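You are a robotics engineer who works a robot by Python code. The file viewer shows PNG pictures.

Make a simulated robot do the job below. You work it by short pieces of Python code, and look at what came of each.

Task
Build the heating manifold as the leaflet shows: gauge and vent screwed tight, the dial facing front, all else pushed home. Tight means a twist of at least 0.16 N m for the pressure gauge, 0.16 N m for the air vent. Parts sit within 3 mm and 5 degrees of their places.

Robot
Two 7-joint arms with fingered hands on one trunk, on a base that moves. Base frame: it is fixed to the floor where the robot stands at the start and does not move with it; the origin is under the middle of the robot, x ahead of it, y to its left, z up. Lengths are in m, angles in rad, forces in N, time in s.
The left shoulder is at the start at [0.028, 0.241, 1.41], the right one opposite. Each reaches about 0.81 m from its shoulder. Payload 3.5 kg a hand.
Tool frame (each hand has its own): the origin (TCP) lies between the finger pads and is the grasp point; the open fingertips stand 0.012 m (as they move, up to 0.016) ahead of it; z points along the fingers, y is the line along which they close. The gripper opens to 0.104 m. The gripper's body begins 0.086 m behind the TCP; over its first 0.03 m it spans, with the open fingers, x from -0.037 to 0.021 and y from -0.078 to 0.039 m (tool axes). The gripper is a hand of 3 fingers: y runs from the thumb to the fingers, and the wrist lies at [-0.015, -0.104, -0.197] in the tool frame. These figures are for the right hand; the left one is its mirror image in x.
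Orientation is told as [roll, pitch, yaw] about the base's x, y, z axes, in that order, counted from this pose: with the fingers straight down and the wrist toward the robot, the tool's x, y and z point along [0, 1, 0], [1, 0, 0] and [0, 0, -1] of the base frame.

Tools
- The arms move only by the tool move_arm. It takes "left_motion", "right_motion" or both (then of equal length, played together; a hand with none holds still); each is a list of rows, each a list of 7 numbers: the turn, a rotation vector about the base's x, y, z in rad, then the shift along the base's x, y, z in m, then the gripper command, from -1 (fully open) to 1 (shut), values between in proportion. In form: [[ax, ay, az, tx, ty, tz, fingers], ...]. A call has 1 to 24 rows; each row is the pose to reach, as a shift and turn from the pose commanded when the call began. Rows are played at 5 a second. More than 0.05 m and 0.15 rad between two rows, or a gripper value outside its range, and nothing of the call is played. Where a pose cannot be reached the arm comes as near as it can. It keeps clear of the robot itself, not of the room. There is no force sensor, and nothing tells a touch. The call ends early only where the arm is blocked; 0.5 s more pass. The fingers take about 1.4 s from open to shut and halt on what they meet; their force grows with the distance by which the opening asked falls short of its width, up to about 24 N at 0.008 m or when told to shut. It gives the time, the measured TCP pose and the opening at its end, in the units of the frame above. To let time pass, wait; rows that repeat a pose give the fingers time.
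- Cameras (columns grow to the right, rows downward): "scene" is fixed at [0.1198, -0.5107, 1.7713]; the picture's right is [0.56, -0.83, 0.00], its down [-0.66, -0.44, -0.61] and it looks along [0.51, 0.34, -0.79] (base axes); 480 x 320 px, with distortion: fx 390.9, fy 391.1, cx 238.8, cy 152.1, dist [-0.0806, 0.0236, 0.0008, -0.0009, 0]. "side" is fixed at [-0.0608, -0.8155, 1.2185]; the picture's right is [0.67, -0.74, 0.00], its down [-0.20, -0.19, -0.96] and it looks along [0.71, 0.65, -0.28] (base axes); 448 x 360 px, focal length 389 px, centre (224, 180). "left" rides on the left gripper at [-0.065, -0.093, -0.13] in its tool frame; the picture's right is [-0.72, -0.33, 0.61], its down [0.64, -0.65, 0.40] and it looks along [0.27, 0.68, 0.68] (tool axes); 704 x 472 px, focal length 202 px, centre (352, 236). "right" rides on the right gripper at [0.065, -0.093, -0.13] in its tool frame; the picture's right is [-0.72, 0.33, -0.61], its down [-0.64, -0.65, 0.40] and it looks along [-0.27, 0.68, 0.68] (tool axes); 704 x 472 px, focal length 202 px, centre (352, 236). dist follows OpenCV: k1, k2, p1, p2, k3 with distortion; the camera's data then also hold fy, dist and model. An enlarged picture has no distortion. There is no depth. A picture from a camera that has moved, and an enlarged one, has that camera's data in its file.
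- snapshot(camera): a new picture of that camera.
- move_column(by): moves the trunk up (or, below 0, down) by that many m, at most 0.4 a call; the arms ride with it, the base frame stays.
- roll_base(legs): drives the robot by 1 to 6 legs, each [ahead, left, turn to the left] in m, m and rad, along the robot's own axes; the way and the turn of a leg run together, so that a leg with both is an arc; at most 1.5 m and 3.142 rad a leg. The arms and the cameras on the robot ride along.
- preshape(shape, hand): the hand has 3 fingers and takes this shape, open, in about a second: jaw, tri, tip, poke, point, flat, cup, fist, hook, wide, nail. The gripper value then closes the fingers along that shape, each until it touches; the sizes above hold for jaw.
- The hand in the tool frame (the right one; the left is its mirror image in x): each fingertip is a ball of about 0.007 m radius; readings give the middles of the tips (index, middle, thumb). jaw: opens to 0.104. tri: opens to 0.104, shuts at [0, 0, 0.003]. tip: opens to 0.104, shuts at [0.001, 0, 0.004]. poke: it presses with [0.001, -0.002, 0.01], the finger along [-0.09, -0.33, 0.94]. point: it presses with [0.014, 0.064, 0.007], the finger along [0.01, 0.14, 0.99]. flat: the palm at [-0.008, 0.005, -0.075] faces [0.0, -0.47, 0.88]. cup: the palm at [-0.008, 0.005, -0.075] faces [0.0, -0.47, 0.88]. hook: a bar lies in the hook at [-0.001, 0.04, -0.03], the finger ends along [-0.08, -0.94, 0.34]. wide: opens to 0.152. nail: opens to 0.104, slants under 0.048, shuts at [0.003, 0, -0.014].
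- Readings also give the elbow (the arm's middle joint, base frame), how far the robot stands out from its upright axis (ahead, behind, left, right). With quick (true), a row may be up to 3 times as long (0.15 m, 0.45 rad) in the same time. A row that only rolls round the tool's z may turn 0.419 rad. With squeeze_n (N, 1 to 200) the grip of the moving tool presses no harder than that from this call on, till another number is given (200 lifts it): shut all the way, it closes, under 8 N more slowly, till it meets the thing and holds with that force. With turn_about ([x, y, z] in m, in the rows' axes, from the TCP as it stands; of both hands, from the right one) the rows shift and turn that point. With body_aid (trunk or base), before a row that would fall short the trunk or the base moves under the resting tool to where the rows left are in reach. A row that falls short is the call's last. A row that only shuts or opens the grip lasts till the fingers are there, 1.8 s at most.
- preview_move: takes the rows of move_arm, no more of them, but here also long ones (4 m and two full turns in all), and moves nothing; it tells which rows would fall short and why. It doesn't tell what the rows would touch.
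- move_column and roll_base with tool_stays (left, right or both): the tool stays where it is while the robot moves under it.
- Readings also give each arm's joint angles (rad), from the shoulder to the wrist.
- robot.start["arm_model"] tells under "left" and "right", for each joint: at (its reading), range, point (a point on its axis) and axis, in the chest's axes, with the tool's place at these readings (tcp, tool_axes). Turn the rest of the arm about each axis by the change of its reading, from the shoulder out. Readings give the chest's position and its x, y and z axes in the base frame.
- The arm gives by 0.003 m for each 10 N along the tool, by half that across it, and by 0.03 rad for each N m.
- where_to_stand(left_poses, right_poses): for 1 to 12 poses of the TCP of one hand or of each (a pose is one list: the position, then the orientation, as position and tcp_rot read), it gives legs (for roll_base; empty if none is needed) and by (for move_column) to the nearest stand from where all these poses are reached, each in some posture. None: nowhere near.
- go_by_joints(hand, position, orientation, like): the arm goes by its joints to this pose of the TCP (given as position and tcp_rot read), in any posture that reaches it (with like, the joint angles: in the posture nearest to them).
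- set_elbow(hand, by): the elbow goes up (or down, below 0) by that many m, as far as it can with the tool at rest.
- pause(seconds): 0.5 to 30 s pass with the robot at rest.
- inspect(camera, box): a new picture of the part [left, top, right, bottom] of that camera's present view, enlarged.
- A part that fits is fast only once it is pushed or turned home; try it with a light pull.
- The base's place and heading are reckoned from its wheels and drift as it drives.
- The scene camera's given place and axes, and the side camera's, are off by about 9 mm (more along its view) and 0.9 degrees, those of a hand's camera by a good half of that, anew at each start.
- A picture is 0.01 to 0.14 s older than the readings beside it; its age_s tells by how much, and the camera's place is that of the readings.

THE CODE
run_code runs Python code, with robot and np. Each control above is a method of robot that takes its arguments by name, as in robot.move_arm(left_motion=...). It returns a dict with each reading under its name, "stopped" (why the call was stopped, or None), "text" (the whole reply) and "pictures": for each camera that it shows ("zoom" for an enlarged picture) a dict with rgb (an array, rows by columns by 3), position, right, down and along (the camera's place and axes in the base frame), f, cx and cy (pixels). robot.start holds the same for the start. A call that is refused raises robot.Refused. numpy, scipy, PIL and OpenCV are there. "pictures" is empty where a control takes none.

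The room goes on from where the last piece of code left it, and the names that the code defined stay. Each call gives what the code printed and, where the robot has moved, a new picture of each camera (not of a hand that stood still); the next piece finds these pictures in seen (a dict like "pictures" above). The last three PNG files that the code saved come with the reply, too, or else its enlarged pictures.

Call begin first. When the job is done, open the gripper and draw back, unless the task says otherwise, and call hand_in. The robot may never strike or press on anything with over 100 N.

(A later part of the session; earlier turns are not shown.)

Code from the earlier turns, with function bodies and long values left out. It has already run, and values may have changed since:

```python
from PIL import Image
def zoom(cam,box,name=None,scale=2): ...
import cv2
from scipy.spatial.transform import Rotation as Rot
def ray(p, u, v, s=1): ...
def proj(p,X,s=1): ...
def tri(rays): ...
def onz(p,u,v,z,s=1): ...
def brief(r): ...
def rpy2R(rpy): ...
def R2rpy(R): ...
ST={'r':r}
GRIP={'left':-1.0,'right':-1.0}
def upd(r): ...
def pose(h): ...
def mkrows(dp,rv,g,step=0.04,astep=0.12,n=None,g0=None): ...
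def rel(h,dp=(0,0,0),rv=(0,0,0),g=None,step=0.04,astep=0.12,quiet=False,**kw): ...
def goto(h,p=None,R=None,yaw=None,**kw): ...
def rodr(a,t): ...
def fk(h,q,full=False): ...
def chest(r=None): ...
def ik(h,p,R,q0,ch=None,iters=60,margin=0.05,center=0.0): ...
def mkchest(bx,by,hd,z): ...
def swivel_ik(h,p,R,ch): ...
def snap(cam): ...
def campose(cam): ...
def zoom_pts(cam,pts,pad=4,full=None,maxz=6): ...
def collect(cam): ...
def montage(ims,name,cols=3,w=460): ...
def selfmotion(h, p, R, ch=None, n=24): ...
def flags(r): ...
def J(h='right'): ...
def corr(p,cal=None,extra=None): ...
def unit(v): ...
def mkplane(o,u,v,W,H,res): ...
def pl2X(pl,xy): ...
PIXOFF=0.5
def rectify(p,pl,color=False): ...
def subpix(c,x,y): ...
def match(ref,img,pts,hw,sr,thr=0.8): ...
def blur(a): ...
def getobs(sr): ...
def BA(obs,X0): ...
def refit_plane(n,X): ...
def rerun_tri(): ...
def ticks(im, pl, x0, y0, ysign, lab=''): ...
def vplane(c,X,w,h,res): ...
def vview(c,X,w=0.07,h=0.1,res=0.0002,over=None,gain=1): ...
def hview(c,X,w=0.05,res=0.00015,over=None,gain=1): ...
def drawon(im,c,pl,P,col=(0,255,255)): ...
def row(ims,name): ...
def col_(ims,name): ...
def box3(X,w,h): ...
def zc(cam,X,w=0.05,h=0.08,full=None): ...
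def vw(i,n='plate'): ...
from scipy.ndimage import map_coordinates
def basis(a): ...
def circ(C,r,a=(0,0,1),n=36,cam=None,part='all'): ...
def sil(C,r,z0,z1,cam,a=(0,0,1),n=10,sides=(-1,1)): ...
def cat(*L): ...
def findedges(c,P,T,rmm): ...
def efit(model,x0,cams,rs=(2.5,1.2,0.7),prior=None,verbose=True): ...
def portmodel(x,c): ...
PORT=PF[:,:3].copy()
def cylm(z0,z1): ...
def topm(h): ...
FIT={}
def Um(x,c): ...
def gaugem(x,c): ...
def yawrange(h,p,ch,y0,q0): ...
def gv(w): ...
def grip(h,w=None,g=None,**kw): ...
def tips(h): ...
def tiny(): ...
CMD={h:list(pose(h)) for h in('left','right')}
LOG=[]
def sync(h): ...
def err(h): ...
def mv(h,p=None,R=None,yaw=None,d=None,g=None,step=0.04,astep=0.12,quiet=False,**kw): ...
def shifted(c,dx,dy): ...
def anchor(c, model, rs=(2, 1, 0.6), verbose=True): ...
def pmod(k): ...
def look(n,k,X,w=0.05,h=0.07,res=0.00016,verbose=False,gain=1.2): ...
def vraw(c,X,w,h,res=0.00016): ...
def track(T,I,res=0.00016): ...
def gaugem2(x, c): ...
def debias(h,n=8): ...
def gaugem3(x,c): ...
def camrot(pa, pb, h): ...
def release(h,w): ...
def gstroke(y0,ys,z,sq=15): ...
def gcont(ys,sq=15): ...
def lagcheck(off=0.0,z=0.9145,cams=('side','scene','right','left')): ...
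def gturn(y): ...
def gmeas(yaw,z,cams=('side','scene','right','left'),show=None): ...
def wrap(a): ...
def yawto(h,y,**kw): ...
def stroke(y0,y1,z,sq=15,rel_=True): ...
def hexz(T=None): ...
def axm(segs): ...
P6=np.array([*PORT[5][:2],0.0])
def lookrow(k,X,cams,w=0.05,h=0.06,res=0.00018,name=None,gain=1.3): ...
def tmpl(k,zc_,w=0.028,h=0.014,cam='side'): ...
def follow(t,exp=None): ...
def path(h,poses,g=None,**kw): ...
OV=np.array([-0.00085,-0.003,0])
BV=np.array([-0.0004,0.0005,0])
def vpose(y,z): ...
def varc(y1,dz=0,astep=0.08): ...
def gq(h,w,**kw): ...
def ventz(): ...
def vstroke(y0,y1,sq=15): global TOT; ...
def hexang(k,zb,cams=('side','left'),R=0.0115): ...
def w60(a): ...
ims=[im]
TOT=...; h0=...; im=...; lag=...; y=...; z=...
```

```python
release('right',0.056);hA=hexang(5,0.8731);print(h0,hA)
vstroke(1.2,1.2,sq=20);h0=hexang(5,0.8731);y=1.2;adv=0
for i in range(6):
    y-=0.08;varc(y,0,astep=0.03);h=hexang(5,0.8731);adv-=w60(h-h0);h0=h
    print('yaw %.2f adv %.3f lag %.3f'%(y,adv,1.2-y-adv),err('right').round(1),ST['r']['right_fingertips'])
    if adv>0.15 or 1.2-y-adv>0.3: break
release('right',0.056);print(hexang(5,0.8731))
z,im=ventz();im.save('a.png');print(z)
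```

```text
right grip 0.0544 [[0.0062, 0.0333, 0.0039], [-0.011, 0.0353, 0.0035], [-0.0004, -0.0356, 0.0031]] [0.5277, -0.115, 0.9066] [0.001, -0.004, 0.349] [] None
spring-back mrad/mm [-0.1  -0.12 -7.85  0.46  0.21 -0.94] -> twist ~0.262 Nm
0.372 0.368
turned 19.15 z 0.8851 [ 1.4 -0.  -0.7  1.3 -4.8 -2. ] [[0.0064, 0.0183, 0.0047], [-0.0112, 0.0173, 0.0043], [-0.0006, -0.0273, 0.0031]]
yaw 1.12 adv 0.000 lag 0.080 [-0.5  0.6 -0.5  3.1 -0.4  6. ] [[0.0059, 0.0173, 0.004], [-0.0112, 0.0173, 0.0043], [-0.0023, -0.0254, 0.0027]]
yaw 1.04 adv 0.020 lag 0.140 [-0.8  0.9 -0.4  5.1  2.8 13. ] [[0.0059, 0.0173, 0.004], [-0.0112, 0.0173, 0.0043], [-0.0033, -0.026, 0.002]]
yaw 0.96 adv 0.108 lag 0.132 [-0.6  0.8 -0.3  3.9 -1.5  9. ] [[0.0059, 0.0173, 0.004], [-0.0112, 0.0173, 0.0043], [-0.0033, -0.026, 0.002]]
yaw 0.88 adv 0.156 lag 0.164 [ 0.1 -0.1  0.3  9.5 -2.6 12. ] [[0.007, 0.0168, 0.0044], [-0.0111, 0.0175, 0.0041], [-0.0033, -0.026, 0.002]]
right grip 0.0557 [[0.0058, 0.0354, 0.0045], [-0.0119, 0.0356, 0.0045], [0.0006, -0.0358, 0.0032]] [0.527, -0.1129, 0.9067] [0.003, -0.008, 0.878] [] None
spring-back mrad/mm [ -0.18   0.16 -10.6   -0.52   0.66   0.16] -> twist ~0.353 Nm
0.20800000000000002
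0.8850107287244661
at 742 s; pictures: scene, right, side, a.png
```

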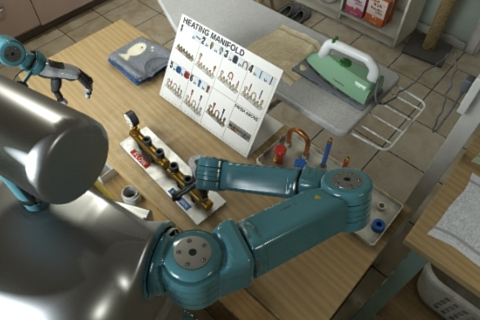

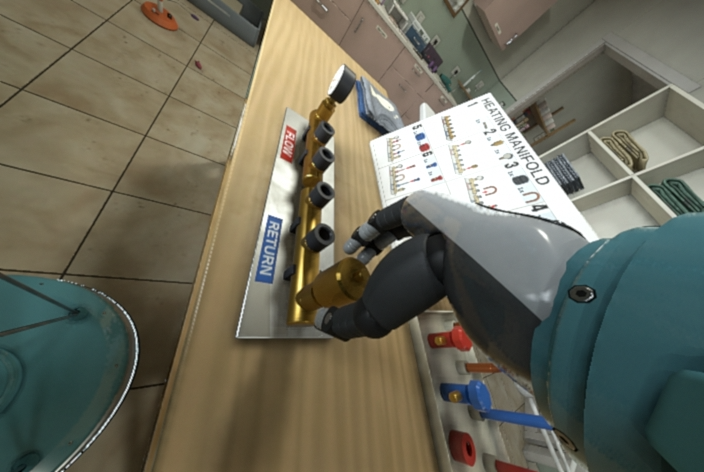

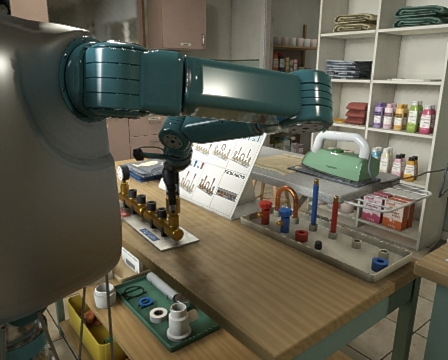

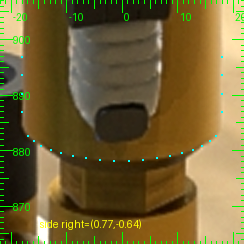

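```python
mv('right',d=[0,0,0.10],step=0.02)
debias('right',8)
CP=np.array([*FIT['cap'][:2],0.0])
mv('right',[0.70,-0.38,1.02],yaw=0.5,g=gv(0.036))
mv('right',CP+[0,0,0.98],yaw=0.5,step=0.03)
mv('right',CP+[0,0,0.87],step=0.025);J()
cs=[zc(n,CP+[0,0,0.815],0.04,0.04) for n in('right','side')]
f=efit(cylm(0.807,0.814),[*CP[:2],0.0093],cs,prior=[.003,.003,.001])
c=zc('right',CP+[0,0,0.815],0.14,0.04)
X=PORT[5]+[0,0,0.04]
row([hview(c,CP+[0,0,0.822],0.14,0.0003,gain=1.4)]+[vview(c,CP+[0,0,0.825],0.05,0.07,0.00015,over=cylm(0.807,0.814)(f,c)[0],gain=1.6) for c in cs[1:]]+[vview(anchor(zc('side',X,0.04,0.1),pmod(5)),X,0.05,0.07,0.00015,gain=1.3)],'a.png')
```

```text
right cmd [ 0.5262 -0.1122  1.0066] [0.   0.   0.88] err [-2.8 -0.8  2.1  8.1 -2.8 -2. ] w 0.0557
right bias [-0.3  0.1  0.2  5.5 -1.3  6. ]
right cmd [ 0.7  -0.38  1.02] [0.  0.  0.5] err [ 1.2 -2.5 -1.8  1.8 -1.3  0. ] w 0.0359
right cmd [ 0.7401 -0.4056  0.98  ] [0.  0.  0.5] err [ 1.2  0.2  0.5  1.8 -1.3  4. ] w 0.0359
right cmd [ 0.7401 -0.4056  0.87  ] [0.  0.  0.5] err [-1.3 -0.6  1.1  2.3 -2.2  1. ] w 0.0359
[1.578, 1.353, -1.916, 1.602, 1.44, -0.469, 0.133] [0.4295, -0.5822, 1.1912] [0.1653, -0.1084, 1.214]
fit [ 0.7388 -0.4061  0.0093] n 56 / 56 med mm 0.07 inl 0.88
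side anchor mm [ 0.07 -0.12]
at 748 s; pictures: scene, right, side, a.png
```

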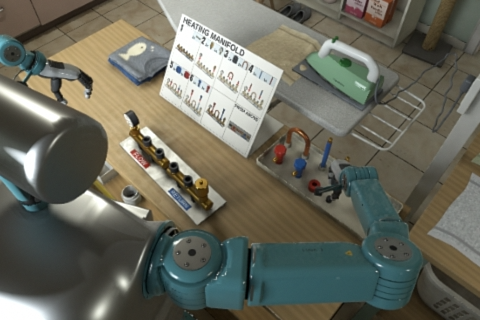

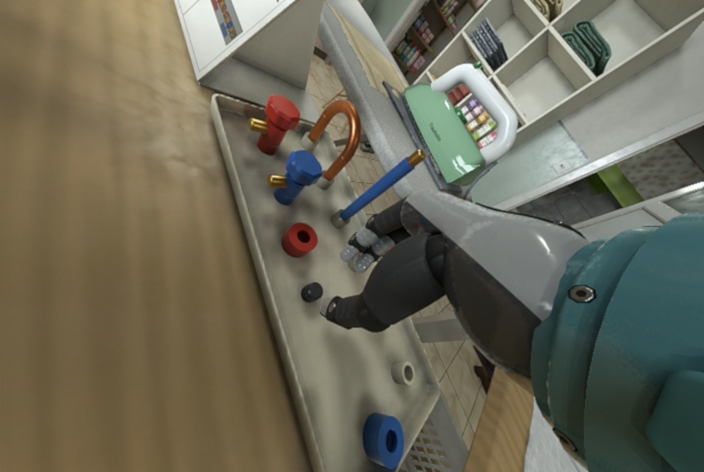

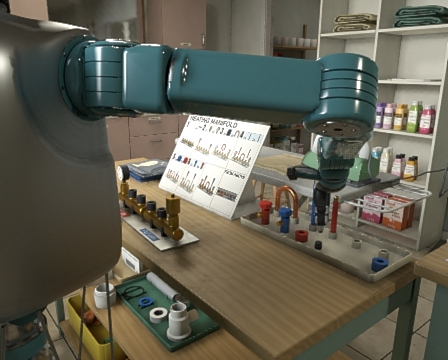

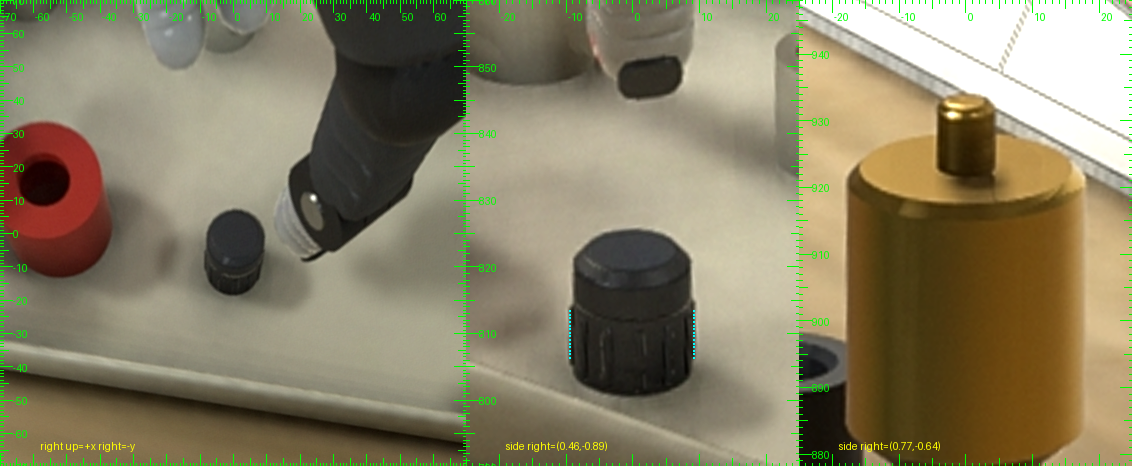

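```python
CP=np.array([0.7392,-0.4059,0]);OC=np.array([-0.002,0.0,0]);R_=rpy2R([0,0,0.5])
mv('right',CP+[0,0,0.835]-R_@OC,step=0.012)
mv('right',CP+[0,0,0.8205]-R_@OC,step=0.005)
im0=vview(zc('side',CP+[0,0,0.82],0.05,0.05),CP+[0,0,0.825],0.06,0.06,0.00018,gain=1.6)
grip('right',0.026,squeeze_n=12);grip('right',g=1.0,squeeze_n=12)
im1=vview(zc('side',CP+[0,0,0.82],0.05,0.05),CP+[0,0,0.825],0.06,0.06,0.00018,gain=1.6)
mv('right',d=[0,0,0.03],step=0.008);print(ST['r']['right_fingertips'])
row([im0,im1]+[vview(zc(n,CP+[0,0,0.85],0.05,0.05),CP+[0,0,0.85],0.06,0.06,0.00018,gain=1.6) for n in('side','right')],'a.png')
```

```text
right cmd [ 0.7382 -0.4041  0.835 ] [0.  0.  0.5] err [-0.5 -0.8 -1.3  2.3 -2.2  1. ] w 0.0359
right cmd [ 0.7382 -0.4041  0.8205] [0.  0.  0.5] err [ 0.5 -0.6 -0.1  2.3 -2.2  1. ] w 0.0359
right grip 0.0255 [[0.006, 0.0174, 0.0042], [-0.0117, 0.0205, 0.0037], [-0.0008, -0.0187, 0.0022]] [0.7386, -0.4047, 0.8205] [0.001, -0.003, 0.501] [] None
right grip 0.0002 [[0.0059, 0.0031, 0.0038], [-0.0112, 0.0034, 0.0044], [0.0006, -0.0075, 0.0023]] [0.7386, -0.4048, 0.8205] [0.001, -0.003, 0.501] [] None
right cmd [ 0.7382 -0.4041  0.8505] [0.  0.  0.5] err [ 2.8 -0.4 -0.7  0.6 -3.1  1. ] w 0.0002
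[[0.0059, 0.0031, 0.0038], [-0.0111, 0.0007, 0.0028], [-0.001, -0.0042, 0.0026]]
at 753 s; pictures: scene, right, side, a.png
```

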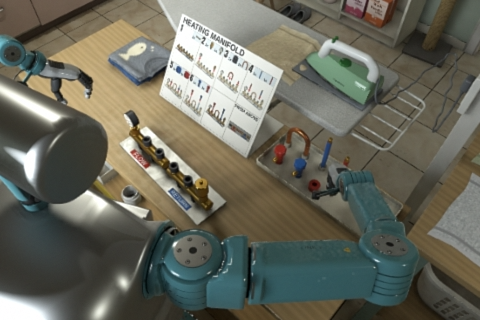

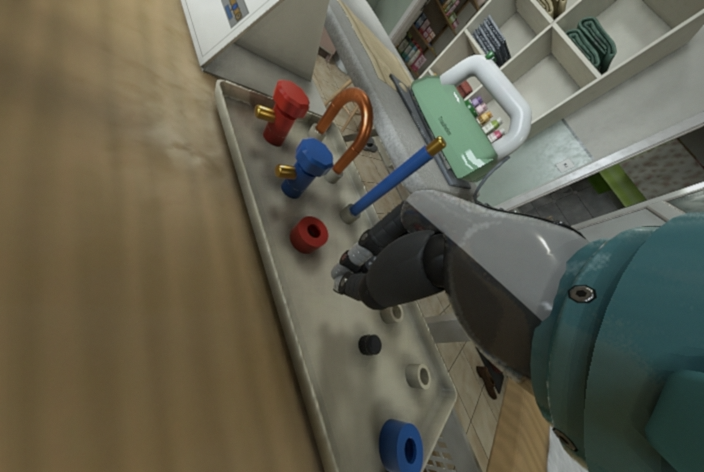

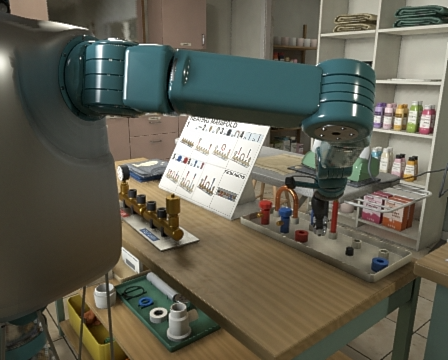

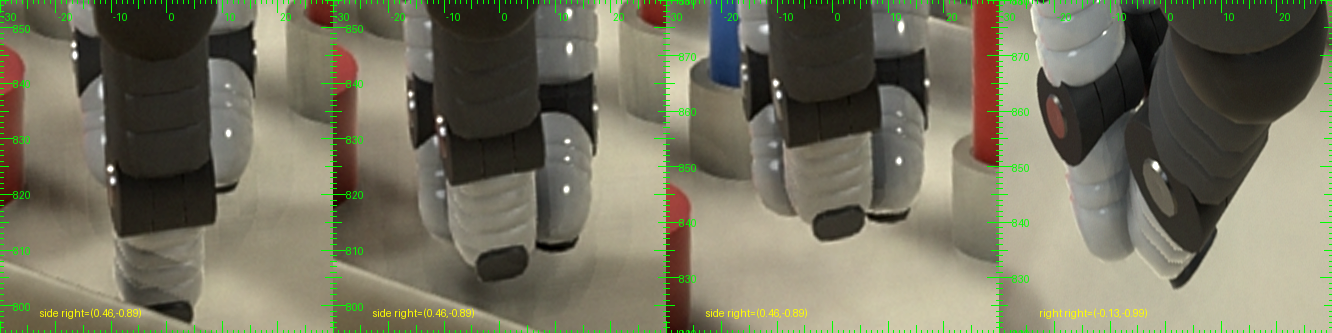

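```python
mv('right',d=[0,0,0.03],step=0.015,g=gv(0.04))
fr=snap('right');fr['cam']='right';fs=snap('side');fs['cam']='side'
X,e=tri([ray(corr(seen['right']|{'cam':'right'}),370,344),ray(corr(fs),349,251)]);print(X,e)
cs=[zc(n,X,0.04,0.04) for n in('right','side','scene')]
row([vview(c,X,0.06,0.06,0.00015,gain=1.8) for c in cs],'a.png');CP=X.copy()
```

```text
right cmd [ 0.7382 -0.4041  0.8805] [0.  0.  0.5] err [ 1.1 -1.4  0.4  2.3 -2.2  1. ] w 0.0322
[ 0.7596 -0.4752  0.8136] [0.00035972695608147174, 0.00035972695608166153]
at 754 s; pictures: scene, right, side, a.png
```

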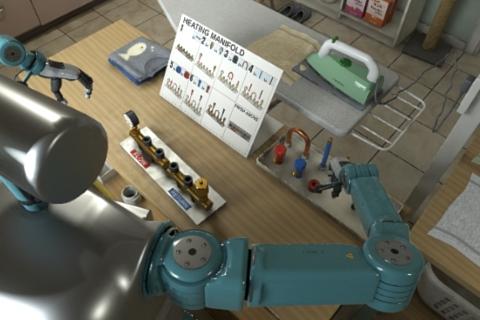

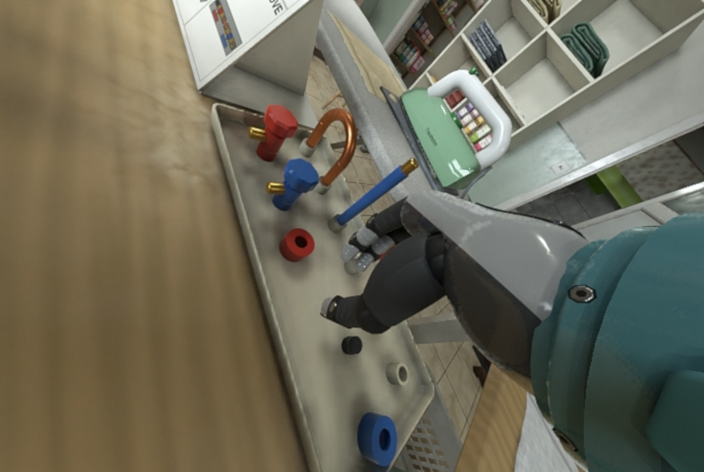

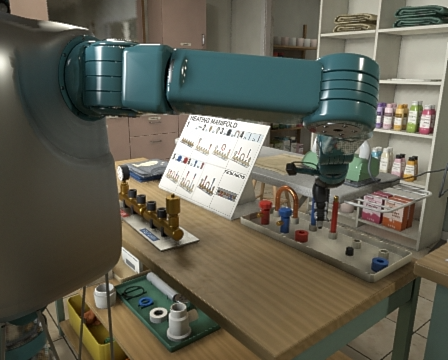

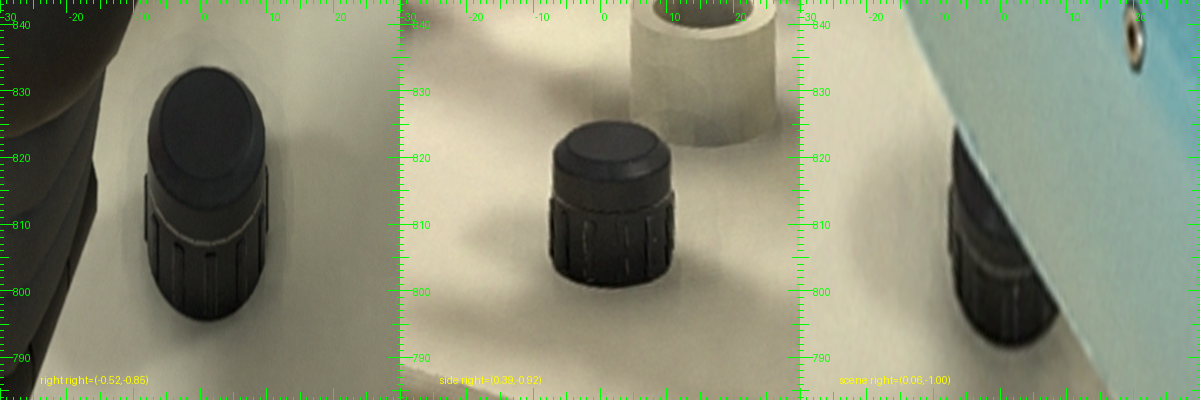

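```python
f=efit(cylm(0.807,0.814),[0.7596,-0.4765,0.0093],cs[:2],prior=[.003,.003,.001]);CP=np.array([f[0],f[1],0])
mv('right',[0.70,-0.45,0.93],yaw=0.0,step=0.02)
for sh in ['jaw','tri','tip']:
    r=upd(robot.preshape(shape=sh,hand='right'));print(sh,r['right_position'],r['right_fingertips'])
    for w in [0.04,0.03,0.022,0.016,0.010]:
        gq('right',w);r=upd(robot.pause(seconds=0.5));print('  ',w,r['right_grip_width'],r['right_fingertips'])
    p=zc('right',pose('right')[0],0.05,0.05);Image.fromarray(p['rgb']).save(sh+'.png')
```

```text
fit [ 0.7603 -0.4768  0.0093] n 56 / 56 med mm 0.02 inl 1.00
right cmd [ 0.7  -0.45  0.93] [0. 0. 0.] err [ 1.9 -0.7 -0.2  2.  -9.  -5. ] w 0.0391
jaw [0.7017, -0.4506, 0.9295] [[0.0069, 0.0548, 0.0039], [-0.0103, 0.0569, 0.0037], [0.0005, -0.0568, 0.0016]]
   0.04 0.0405 [[0.0063, 0.0272, 0.0036], [-0.0111, 0.0272, 0.0041], [-0.0001, -0.0287, 0.0035]]
   0.03 0.0275 [[0.007, 0.0222, 0.0043], [-0.0108, 0.0215, 0.0037], [0.0, -0.0233, 0.0033]]
   0.022 0.022 [[0.0059, 0.0174, 0.0042], [-0.0114, 0.0179, 0.0036], [0.0004, -0.0182, 0.0029]]
   0.016 0.0177 [[0.0061, 0.0151, 0.0043], [-0.0109, 0.0154, 0.0035], [-0.0001, -0.0162, 0.0031]]
   0.01 0.0099 [[0.0061, 0.0111, 0.004], [-0.0109, 0.0121, 0.0038], [0.0002, -0.0127, 0.0028]]
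tri [0.7017, -0.4506, 0.9295] [[0.009, 0.0564, 0.0032], [-0.0092, 0.0555, 0.0049], [0.0, -0.0559, 0.0017]]
   0.04 0.0403 [[0.008, 0.0267, 0.0045], [-0.0086, 0.0261, 0.0041], [-0.0002, -0.0283, 0.0034]]
   0.03 0.0291 [[0.0094, 0.0215, 0.004], [-0.0089, 0.0215, 0.0023], [0.0003, -0.0222, 0.003]]
   0.022 0.0226 [[0.0093, 0.0182, 0.0036], [-0.0086, 0.0186, 0.0039], [0.0006, -0.0188, 0.0032]]
   0.016 0.0173 [[0.0091, 0.0158, 0.005], [-0.0089, 0.0153, 0.0044], [-0.0001, -0.0162, 0.0027]]
   0.01 0.0108 [[0.0085, 0.0115, 0.0045], [-0.0095, 0.0123, 0.0041], [-0.0003, -0.0126, 0.0034]]
tip [0.7017, -0.4506, 0.9296] [[0.0016, 0.0563, 0.0032], [-0.0089, -0.0027, -0.0464], [0.0001, -0.0564, 0.0041]]
   0.04 0.0407 [[-0.0001, 0.027, 0.0042], [-0.0086, -0.004, -0.047], [-0.0001, -0.0279, 0.0026]]
   0.03 0.031 [[0.0002, 0.022, 0.0033], [-0.0086, -0.004, -0.047], [-0.0001, -0.022, 0.0035]]
   0.022 0.0249 [[-0.0004, 0.0176, 0.0034], [-0.0086, -0.004, -0.047], [0.0001, -0.0181, 0.0035]]
   0.016 0.0129 [[0.0011, 0.0139, 0.0036], [-0.0092, -0.0039, -0.047], [0.0007, -0.016, 0.0026]]
   0.01 0.0117 [[0.0008, 0.0119, 0.0044], [-0.0086, -0.0043, -0.0472], [0.0, -0.0131, 0.003]]
at 786 s; pictures: scene, right, side, jaw.png, tri.png, tip.png
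```

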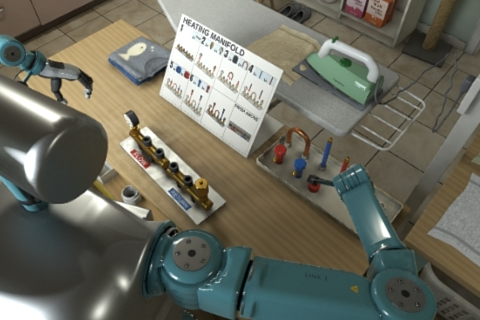

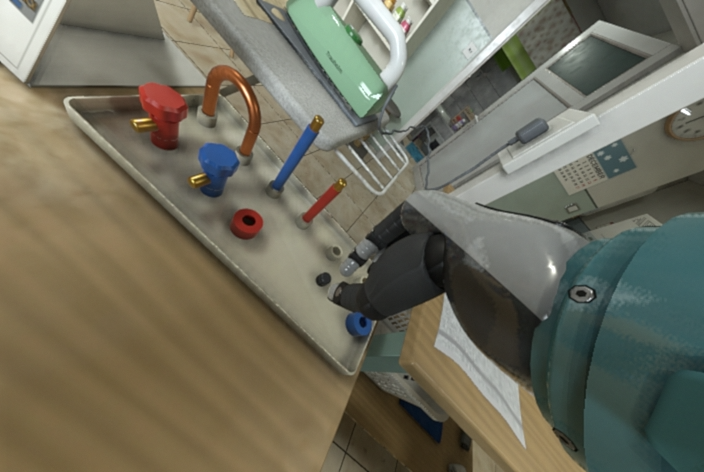

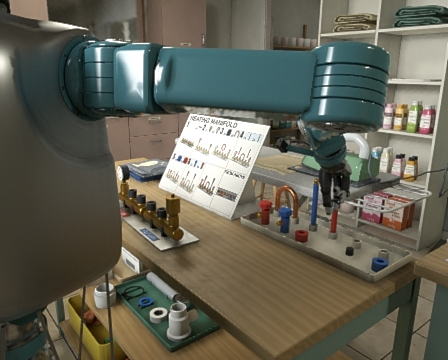

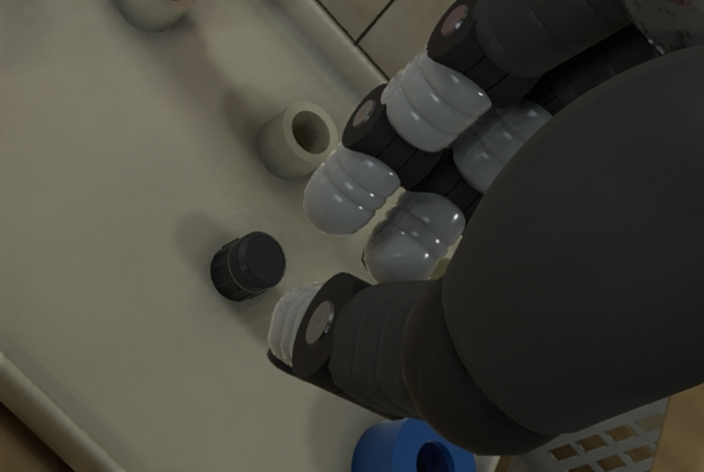

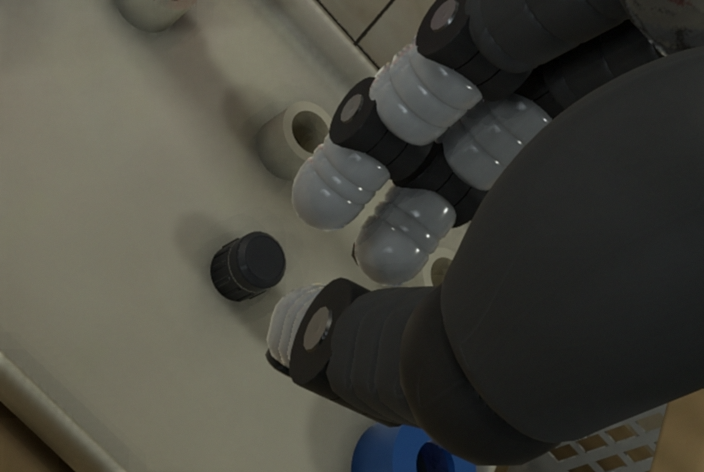

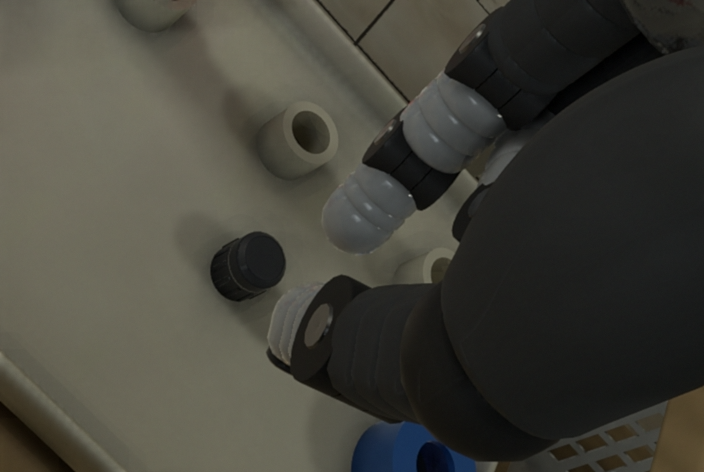

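```python
r=upd(robot.preshape(shape='tri',hand='right'));GRIP['right']=-1
gq('right',0.03,squeeze_n=12)
mv('right',CP+[0,0.0007,0.90],yaw=0.1,step=0.02)
mv('right',CP+[0,0.0007,0.835],step=0.015)
mv('right',CP+[0,0.0007,0.8205],step=0.005)
def two(X,cams=('side','right'),w=0.06,h=0.05,res=0.00018,gain=1.7,ov=None):
    return row([vview(zc(n,X,w*0.7,h),X,w,h,res,gain=gain,over=ov) for n in cams],None)
X=CP+[0,0,0.82]
ims=[two(X,ov=tips('right'))]
gq('right',0.021);upd(robot.pause(seconds=0.5));print(ST['r']['right_fingertips']);ims.append(two(X,ov=tips('right')))
row(ims,'a.png')
p,R=pose('right');f=efit(cylm(0.807,0.812),[*CP[:2],0.0093],[zc(n,X,0.04,0.04) for n in('side','right')],prior=[.003,.003,.0001]);print(R.T@(np.array([f[0],f[1],p[2]])-p))
```

```text
right cmd [ 0.7603 -0.4761  0.9   ] [0.  0.  0.1] err [ 1.6 -1.   1.2  6.4 -3.4 -5. ] w 0.0284
right cmd [ 0.7603 -0.4761  0.835 ] [0.  0.  0.1] err [ 1.1 -0.4 -0.8  6.6 -5.4 -7. ] w 0.0284
right cmd [ 0.7603 -0.4761  0.8205] [0.  0.  0.1] err [-0.1  0.7 -1.   6.6 -5.4 -7. ] w 0.0284
[[0.0092, 0.0172, 0.0038], [-0.0092, 0.0181, 0.0041], [-0.0001, -0.0182, 0.0031]]
fit [ 0.7601 -0.4759  0.0105] n 37 / 56 med mm 0.02 inl 0.84
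[-0.0005  0.     -0.    ]
at 794 s; pictures: scene, right, side, a.png
```

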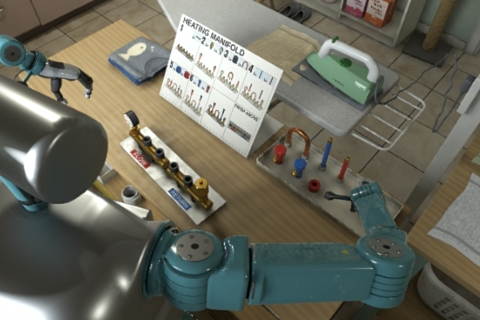

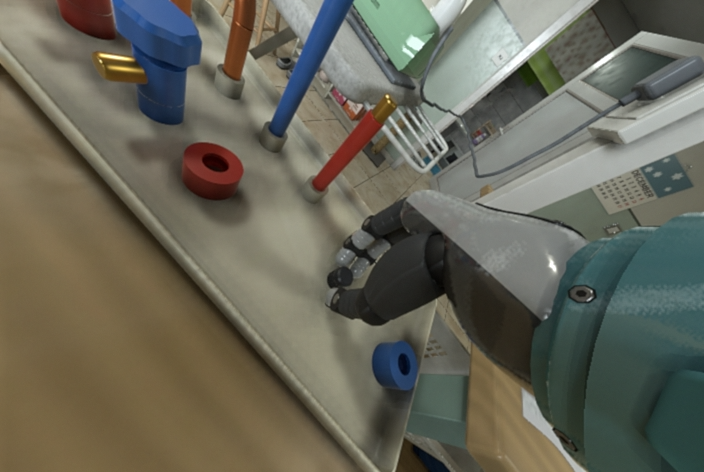

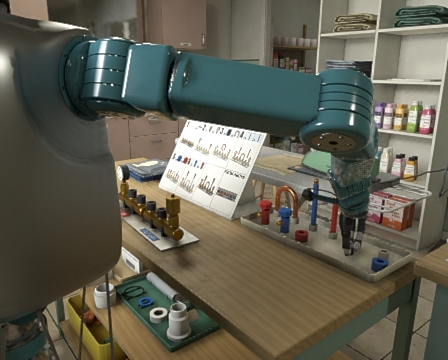

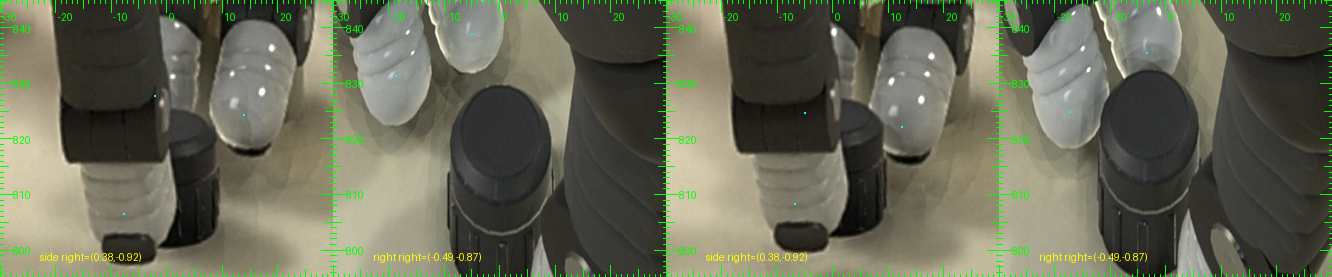

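```python
grip('right',g=1.0,squeeze_n=4);upd(robot.pause(seconds=0.8));print(ST['r']['right_fingertips'],ST['r']['right_grip_width'])
ims=[two(X,ov=tips('right'))]
if ST['r']['right_grip_width']>0.008:
    mv('right',d=[0,0,0.008],step=0.004);print(ST['r']['right_fingertips'])
    ims.append(two(X+[0,0,0.005],ov=tips('right')))
row(ims,'a.png')
```

```text
right grip 0.0108 [[0.0091, 0.0129, 0.0042], [-0.009, 0.014, 0.004], [0.0, -0.0128, 0.0035]] [0.76, -0.4754, 0.8196] [0.004, -0.006, 0.093] [] None
[[0.0091, 0.0129, 0.0042], [-0.009, 0.014, 0.004], [0.0, -0.0128, 0.0035]] 0.0105
right cmd [ 0.7603 -0.4761  0.8285] [0.  0.  0.1] err [ 2.8 -0.9  0.4  4.6 -5.6 -7. ] w 0.0104
[[0.0091, 0.0129, 0.0042], [-0.009, 0.014, 0.004], [0.0, -0.0128, 0.0035]]
at 797 s; pictures: scene, right, side, a.png
```

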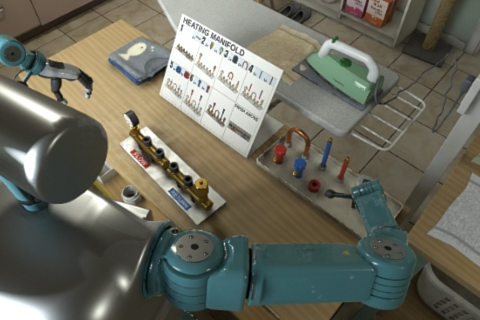

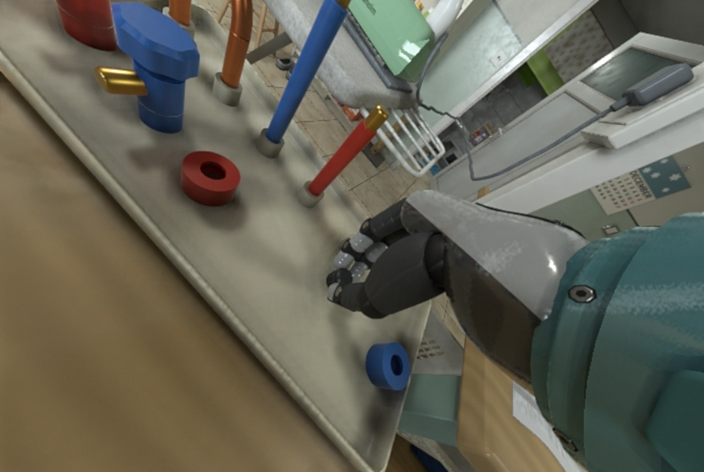

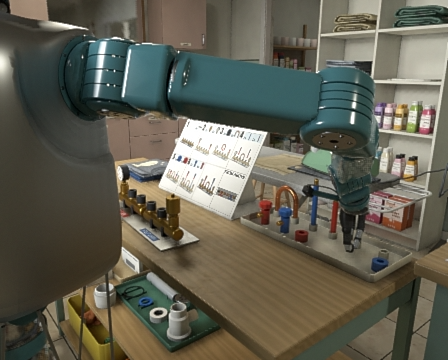

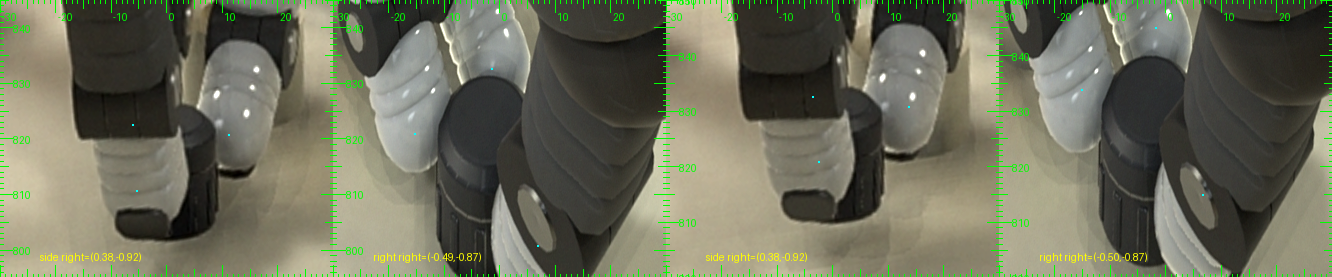

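```python
def handcam(h,p,R):
    s=1 if h=='right' else -1
    return dict(position=np.array(p)+R@np.array([0.065*s,-0.093,-0.13]),right=R@unit([-0.72,0.33*s,-0.61*s]),down=R@unit([-0.64*s,-0.65,0.40]),along=R@unit([-0.27*s,0.68,0.68]),f=202,cx=352,cy=236)
NIP=PORT[5]+[0,0,0.06]
for p,rpy in [([0.47,0.20,0.91],[0,0,-0.9]),([0.47,0.2,0.93],[0,0,-1.1]),([0.47,0.17,0.95],[-0.25,-0.15,-1.0])]:
    c=handcam('left',p,rpy2R(rpy));print(c['position'],proj(c,[NIP,PORT[2],PORT[3],PORT[4]+[0,0,0.13]]).round(),ik('left',p,rpy2R(rpy),ST['r']['left_joint angles'])[:2])
mv('right',d=[0,0,0.16],step=0.02);print(ST['r']['right_grip_width'])
mv('left',[0.47,0.24,1.0],yaw=-1.0,g=0.7);mv('left',[0.47,0.19,0.95],rpy2R([-0.25,-0.15,-1.0]),step=0.02);J('left')
mv('right',[0.62,-0.22,1.0],yaw=0.2,step=0.03)
mv('right',P6+[0,0,0.975],yaw=0.1,step=0.02);mv('right',P6+[0,0,0.954],step=0.008);J();print(ST['r']['right_fingertips'])
VB=np.r_[PORT[5][:2],0]
def ventfix(c): return cat(sil(VB,0.018,0.895,0.916,c,n=8),sil(VB,0.0043,0.925,0.930,c,n=4))
cs=[anchor(zc(n,NIP,0.04,0.07),ventfix) for n in ['left','side','right']]
row([vview(c,NIP,0.06,0.07,0.00014,over=ventfix(c)[0],gain=1.5) for c in cs],'a.png')
```

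```text
[0.3613 0.2324 1.04  ] [[355.  65.]
 [332. 201.]
 [349. 162.]
 [301.  47.]] (array([ 1.8395,  1.0725, -2.1184,  2.0044,  1.7608, -0.555 , -0.4785]), np.float64(1.9111651263019605e-05))
[0.3699 0.2534 1.06  ] [[333. 105.]
 [328. 223.]
 [338. 186.]
 [287.  94.]] (array([ 1.8321,  1.0575, -2.0336,  1.9369,  1.9966, -0.7115, -0.8181]), np.float64(8.497005912263333e-06))
[0.3829 0.2486 1.0765] [[368. 149.]
 [335. 253.]
 [353. 221.]
 [332. 131.]] (array([ 1.7469,  1.0371, -1.9475,  1.8329,  2.3412, -0.7736, -0.9111]), np.float64(4.497732505987479e-05))
right cmd [ 0.7603 -0.4761  0.9885] [0.  0.  0.1] err [ 2.  -1.5  0.9  0.9  1.1 -5. ] w 0.0104
0.0104
left cmd [0.47 0.24 1.  ] [ 0.  0. -1.] err [-1.   0.   0.6  0.5 -0.8  3. ] w 0.0169
left cmd [0.47 0.19 0.95] [-0.25 -0.15 -1.  ] err [0.  0.9 2.5 2.2 0.3 4.1] w 0.0148
[1.709, 1.068, -1.899, 1.787, 2.344, -0.834, -0.949] [0.2027, 0.4162, 1.2086] [0.1651, -0.1093, 1.2171]
right cmd [ 0.62 -0.22  1.  ] [0.  0.  0.2] err [-0.9 -1.3 -0.8 -0.6 -2.2  1. ] w 0.0101
right cmd [ 0.5254 -0.1156  0.975 ] [0.  0.  0.1] err [-0.3 -1.6  0.1  0.2 -2.   2. ] w 0.0102
right cmd [ 0.5254 -0.1156  0.954 ] [0.  0.  0.1] err [-0.3 -0.5 -0.5  0.1 -1.   2. ] w 0.0102
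[1.599, 0.583, -1.744, 2.419, 0.775, -1.782, 2.019] [0.552, -0.3916, 1.1804] [0.166, -0.1074, 1.2141]
[[0.0091, 0.0129, 0.0042], [-0.0081, 0.0132, 0.0045], [0.0, -0.0128, 0.0035]]
left anchor mm [-0.88 -2.35]
side anchor mm [ 0.03 -0.64]
right anchor mm [0.01 0.77]
at 808 s; pictures: scene, right, left, side, a.png
```

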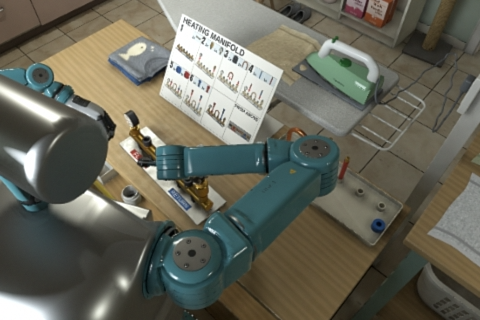

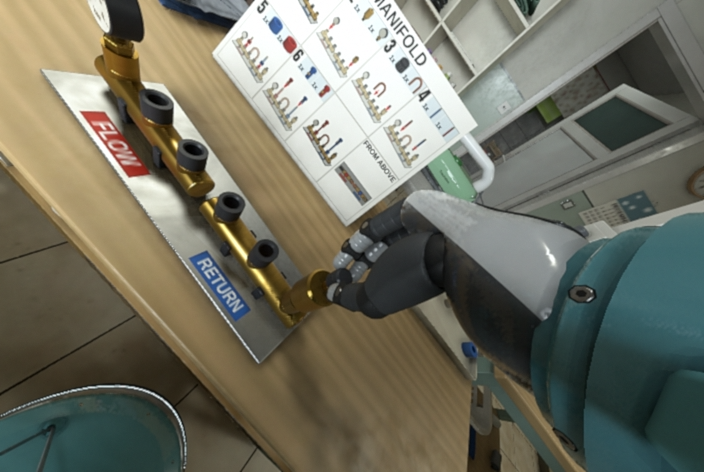

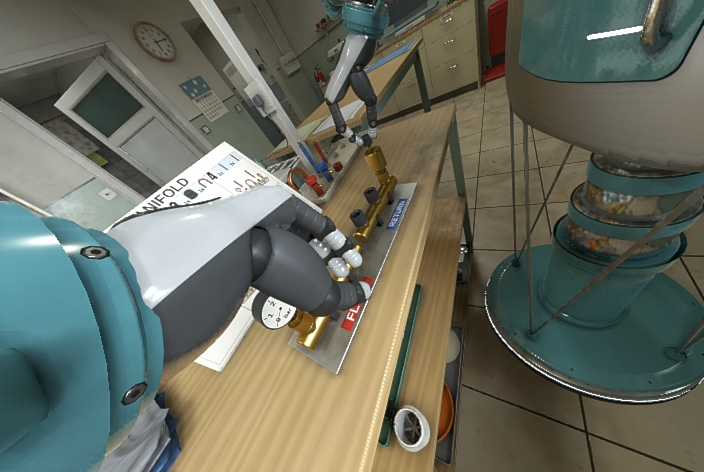

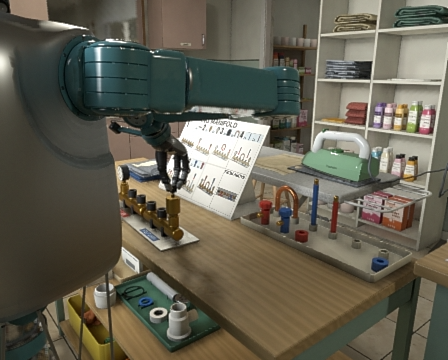

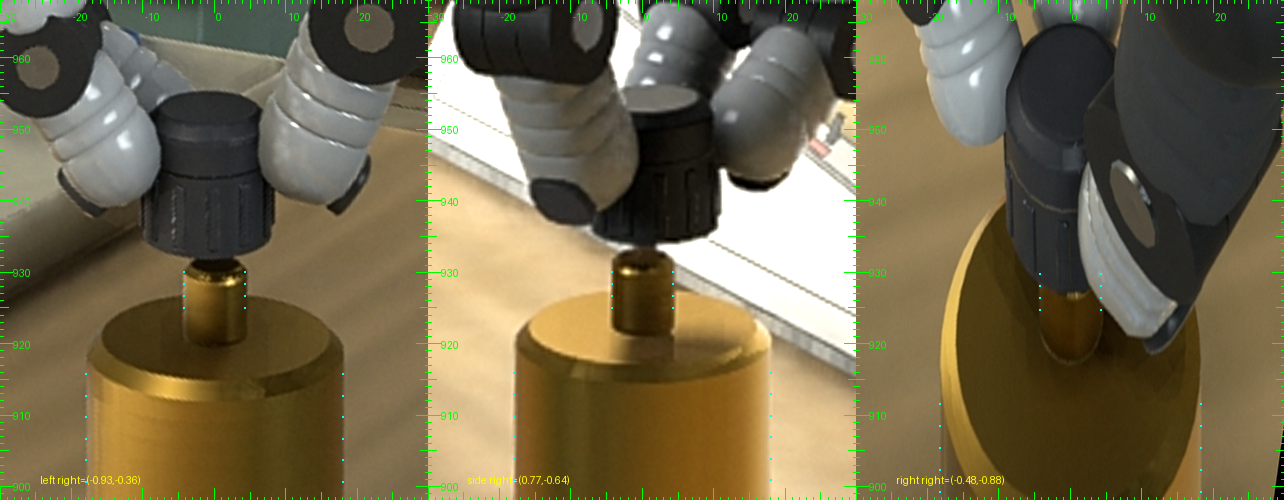

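```python
def ventfix(c): return cat(sil(VB,0.018,0.895,0.916,c,n=8),sil(VB,0.0043,0.925,0.928,c,n=3),circ(VB+[0,0,0.8851],0.018,cam=c,part='near',n=24))
def caplook(name=None,cams=('left','side')):
    cs=[anchor(zc(n,NIP-[0,0,0.015],0.04,0.09),ventfix,verbose=False) for n in cams]
    return cs,row([vview(c,NIP+[0,0,0.004],0.044,0.046,0.00014,gain=1.5) for c in cs],name)
mv('right',d=[-0.00155,0.0011,-0.0035],step=0.002)
cs,im=caplook('a.png')
f=efit(cylm(0.9365,0.9395),[*VB[:2],0.0092],cs,prior=[.003,.003,.00005],rs=(1.5,1,0.6));print((f[:2]-VB[:2])*1000)
```

```text
right cmd [ 0.5238 -0.1145  0.9505] [0.  0.  0.1] err [ 0.6 -0.5 -0.4  0.1 -1.   2. ] w 0.0102
fit [ 0.5255 -0.116   0.0089] n 56 / 56 med mm 0.09 inl 0.91
[ 0.1242 -0.4269]
at 808 s; pictures: scene, side, a.png
```

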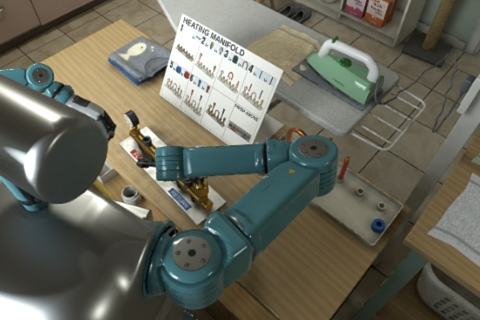

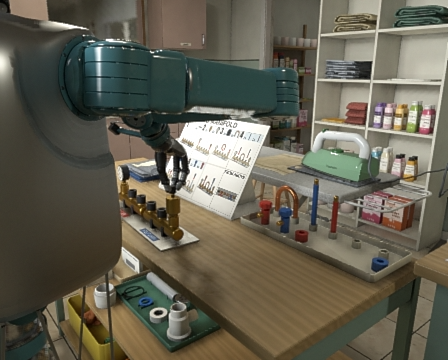

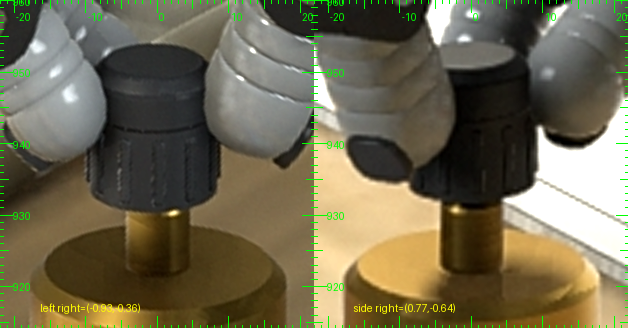

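```python
ims=[]
mv('right',d=[0,0.0003,-0.003],step=0.001);ims.append(caplook(cams=('left',))[1])
for i in range(3):
    mv('right',d=[0,0,-0.002],step=0.001);print(ST['r']['right_fingertips']);ims.append(caplook(cams=('left',))[1])
row(ims,'a.png')
```

```text
right cmd [ 0.5238 -0.1142  0.9475] [0.  0.  0.1] err [ 1.9 -1.6  0.   0.1 -1.   2. ] w 0.0102
right cmd [ 0.5238 -0.1142  0.9455] [0.  0.  0.1] err [ 0.9 -2.   0.1  0.1 -1.   2. ] w 0.0099
[[0.0091, 0.0129, 0.0042], [-0.008, 0.0132, 0.0039], [0.0, -0.0128, 0.0035]]
right cmd [ 0.5238 -0.1142  0.9435] [0.  0.  0.1] err [ 0.3 -1.9  0.2  0.1 -1.   2. ] w 0.0117
[[0.0091, 0.0129, 0.0042], [-0.0089, 0.0136, 0.0047], [0.0, -0.0128, 0.0035]]
right cmd [ 0.5238 -0.1142  0.9415] [0.  0.  0.1] err [ 0.7 -0.7  0.2  0.1 -1.   2. ] w 0.0119
[[0.0091, 0.0129, 0.0042], [-0.0089, 0.0136, 0.0047], [0.0, -0.0128, 0.0035]]
at 812 s; pictures: scene, right, side, a.png
```

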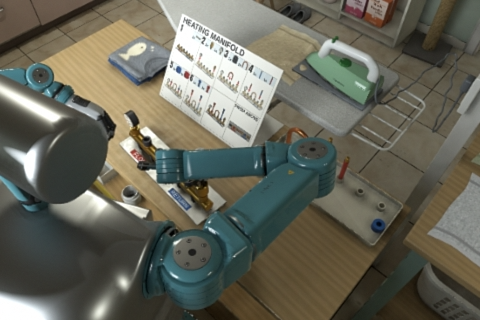

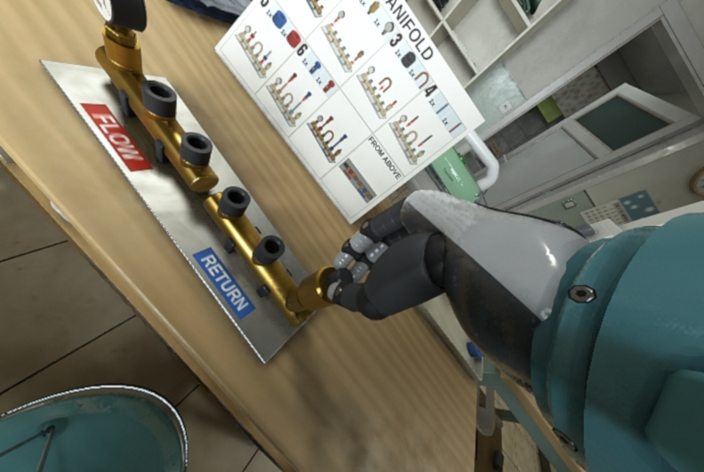

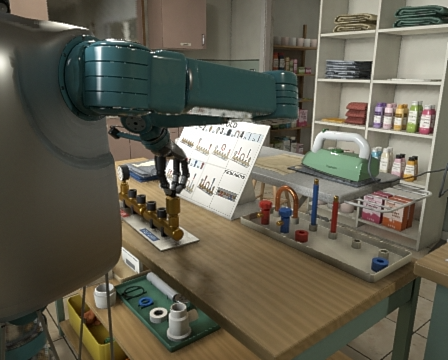

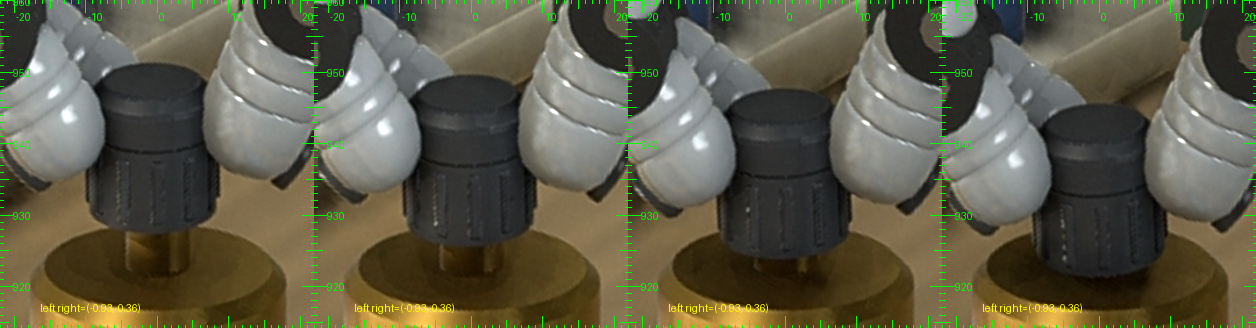

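```python
ims=[]
grip('right',g=1.0,squeeze_n=10)
for i in range(4):
    mv('right',d=[0,0,-0.0015],step=0.0008);print(ST['r']['right_fingertips']);ims.append(caplook(cams=('left',))[1])
row(ims,'a.png')
```

```text
right grip 0.0112 [[0.0091, 0.0129, 0.0042], [-0.0093, 0.0111, 0.0038], [-0.0002, -0.0112, 0.0032]] [0.5243, -0.115, 0.9416] [0.0, -0.001, 0.102] [] None
right cmd [ 0.5238 -0.1142  0.94  ] [0.  0.  0.1] err [ 1.1 -0.4  1.2  0.1 -1.   2. ] w 0.0106
[[0.0089, 0.0122, 0.004], [-0.0093, 0.0111, 0.0038], [-0.0002, -0.0112, 0.0032]]
right cmd [ 0.5238 -0.1142  0.9385] [0.  0.  0.1] err [ 1.2 -0.8  0.1  0.1 -1.   2. ] w 0.0102
[[0.0089, 0.0122, 0.004], [-0.0093, 0.0111, 0.0038], [-0.0002, -0.0112, 0.0032]]
right cmd [ 0.5238 -0.1142  0.937 ] [0.  0.  0.1] err [ 1.3 -0.8  1.2  0.2 -2.   2. ] w 0.0102
[[0.0089, 0.0122, 0.004], [-0.0093, 0.0111, 0.0038], [-0.0002, -0.0112, 0.0032]]
right cmd [ 0.5238 -0.1142  0.9355] [0.  0.  0.1] err [ 0.7 -0.3  2.4  2.2 -1.8  2. ] w 0.0102
[[0.0089, 0.0122, 0.004], [-0.0093, 0.01, 0.0046], [-0.0002, -0.0112, 0.0032]]
at 814 s; pictures: scene, right, side, a.png
```

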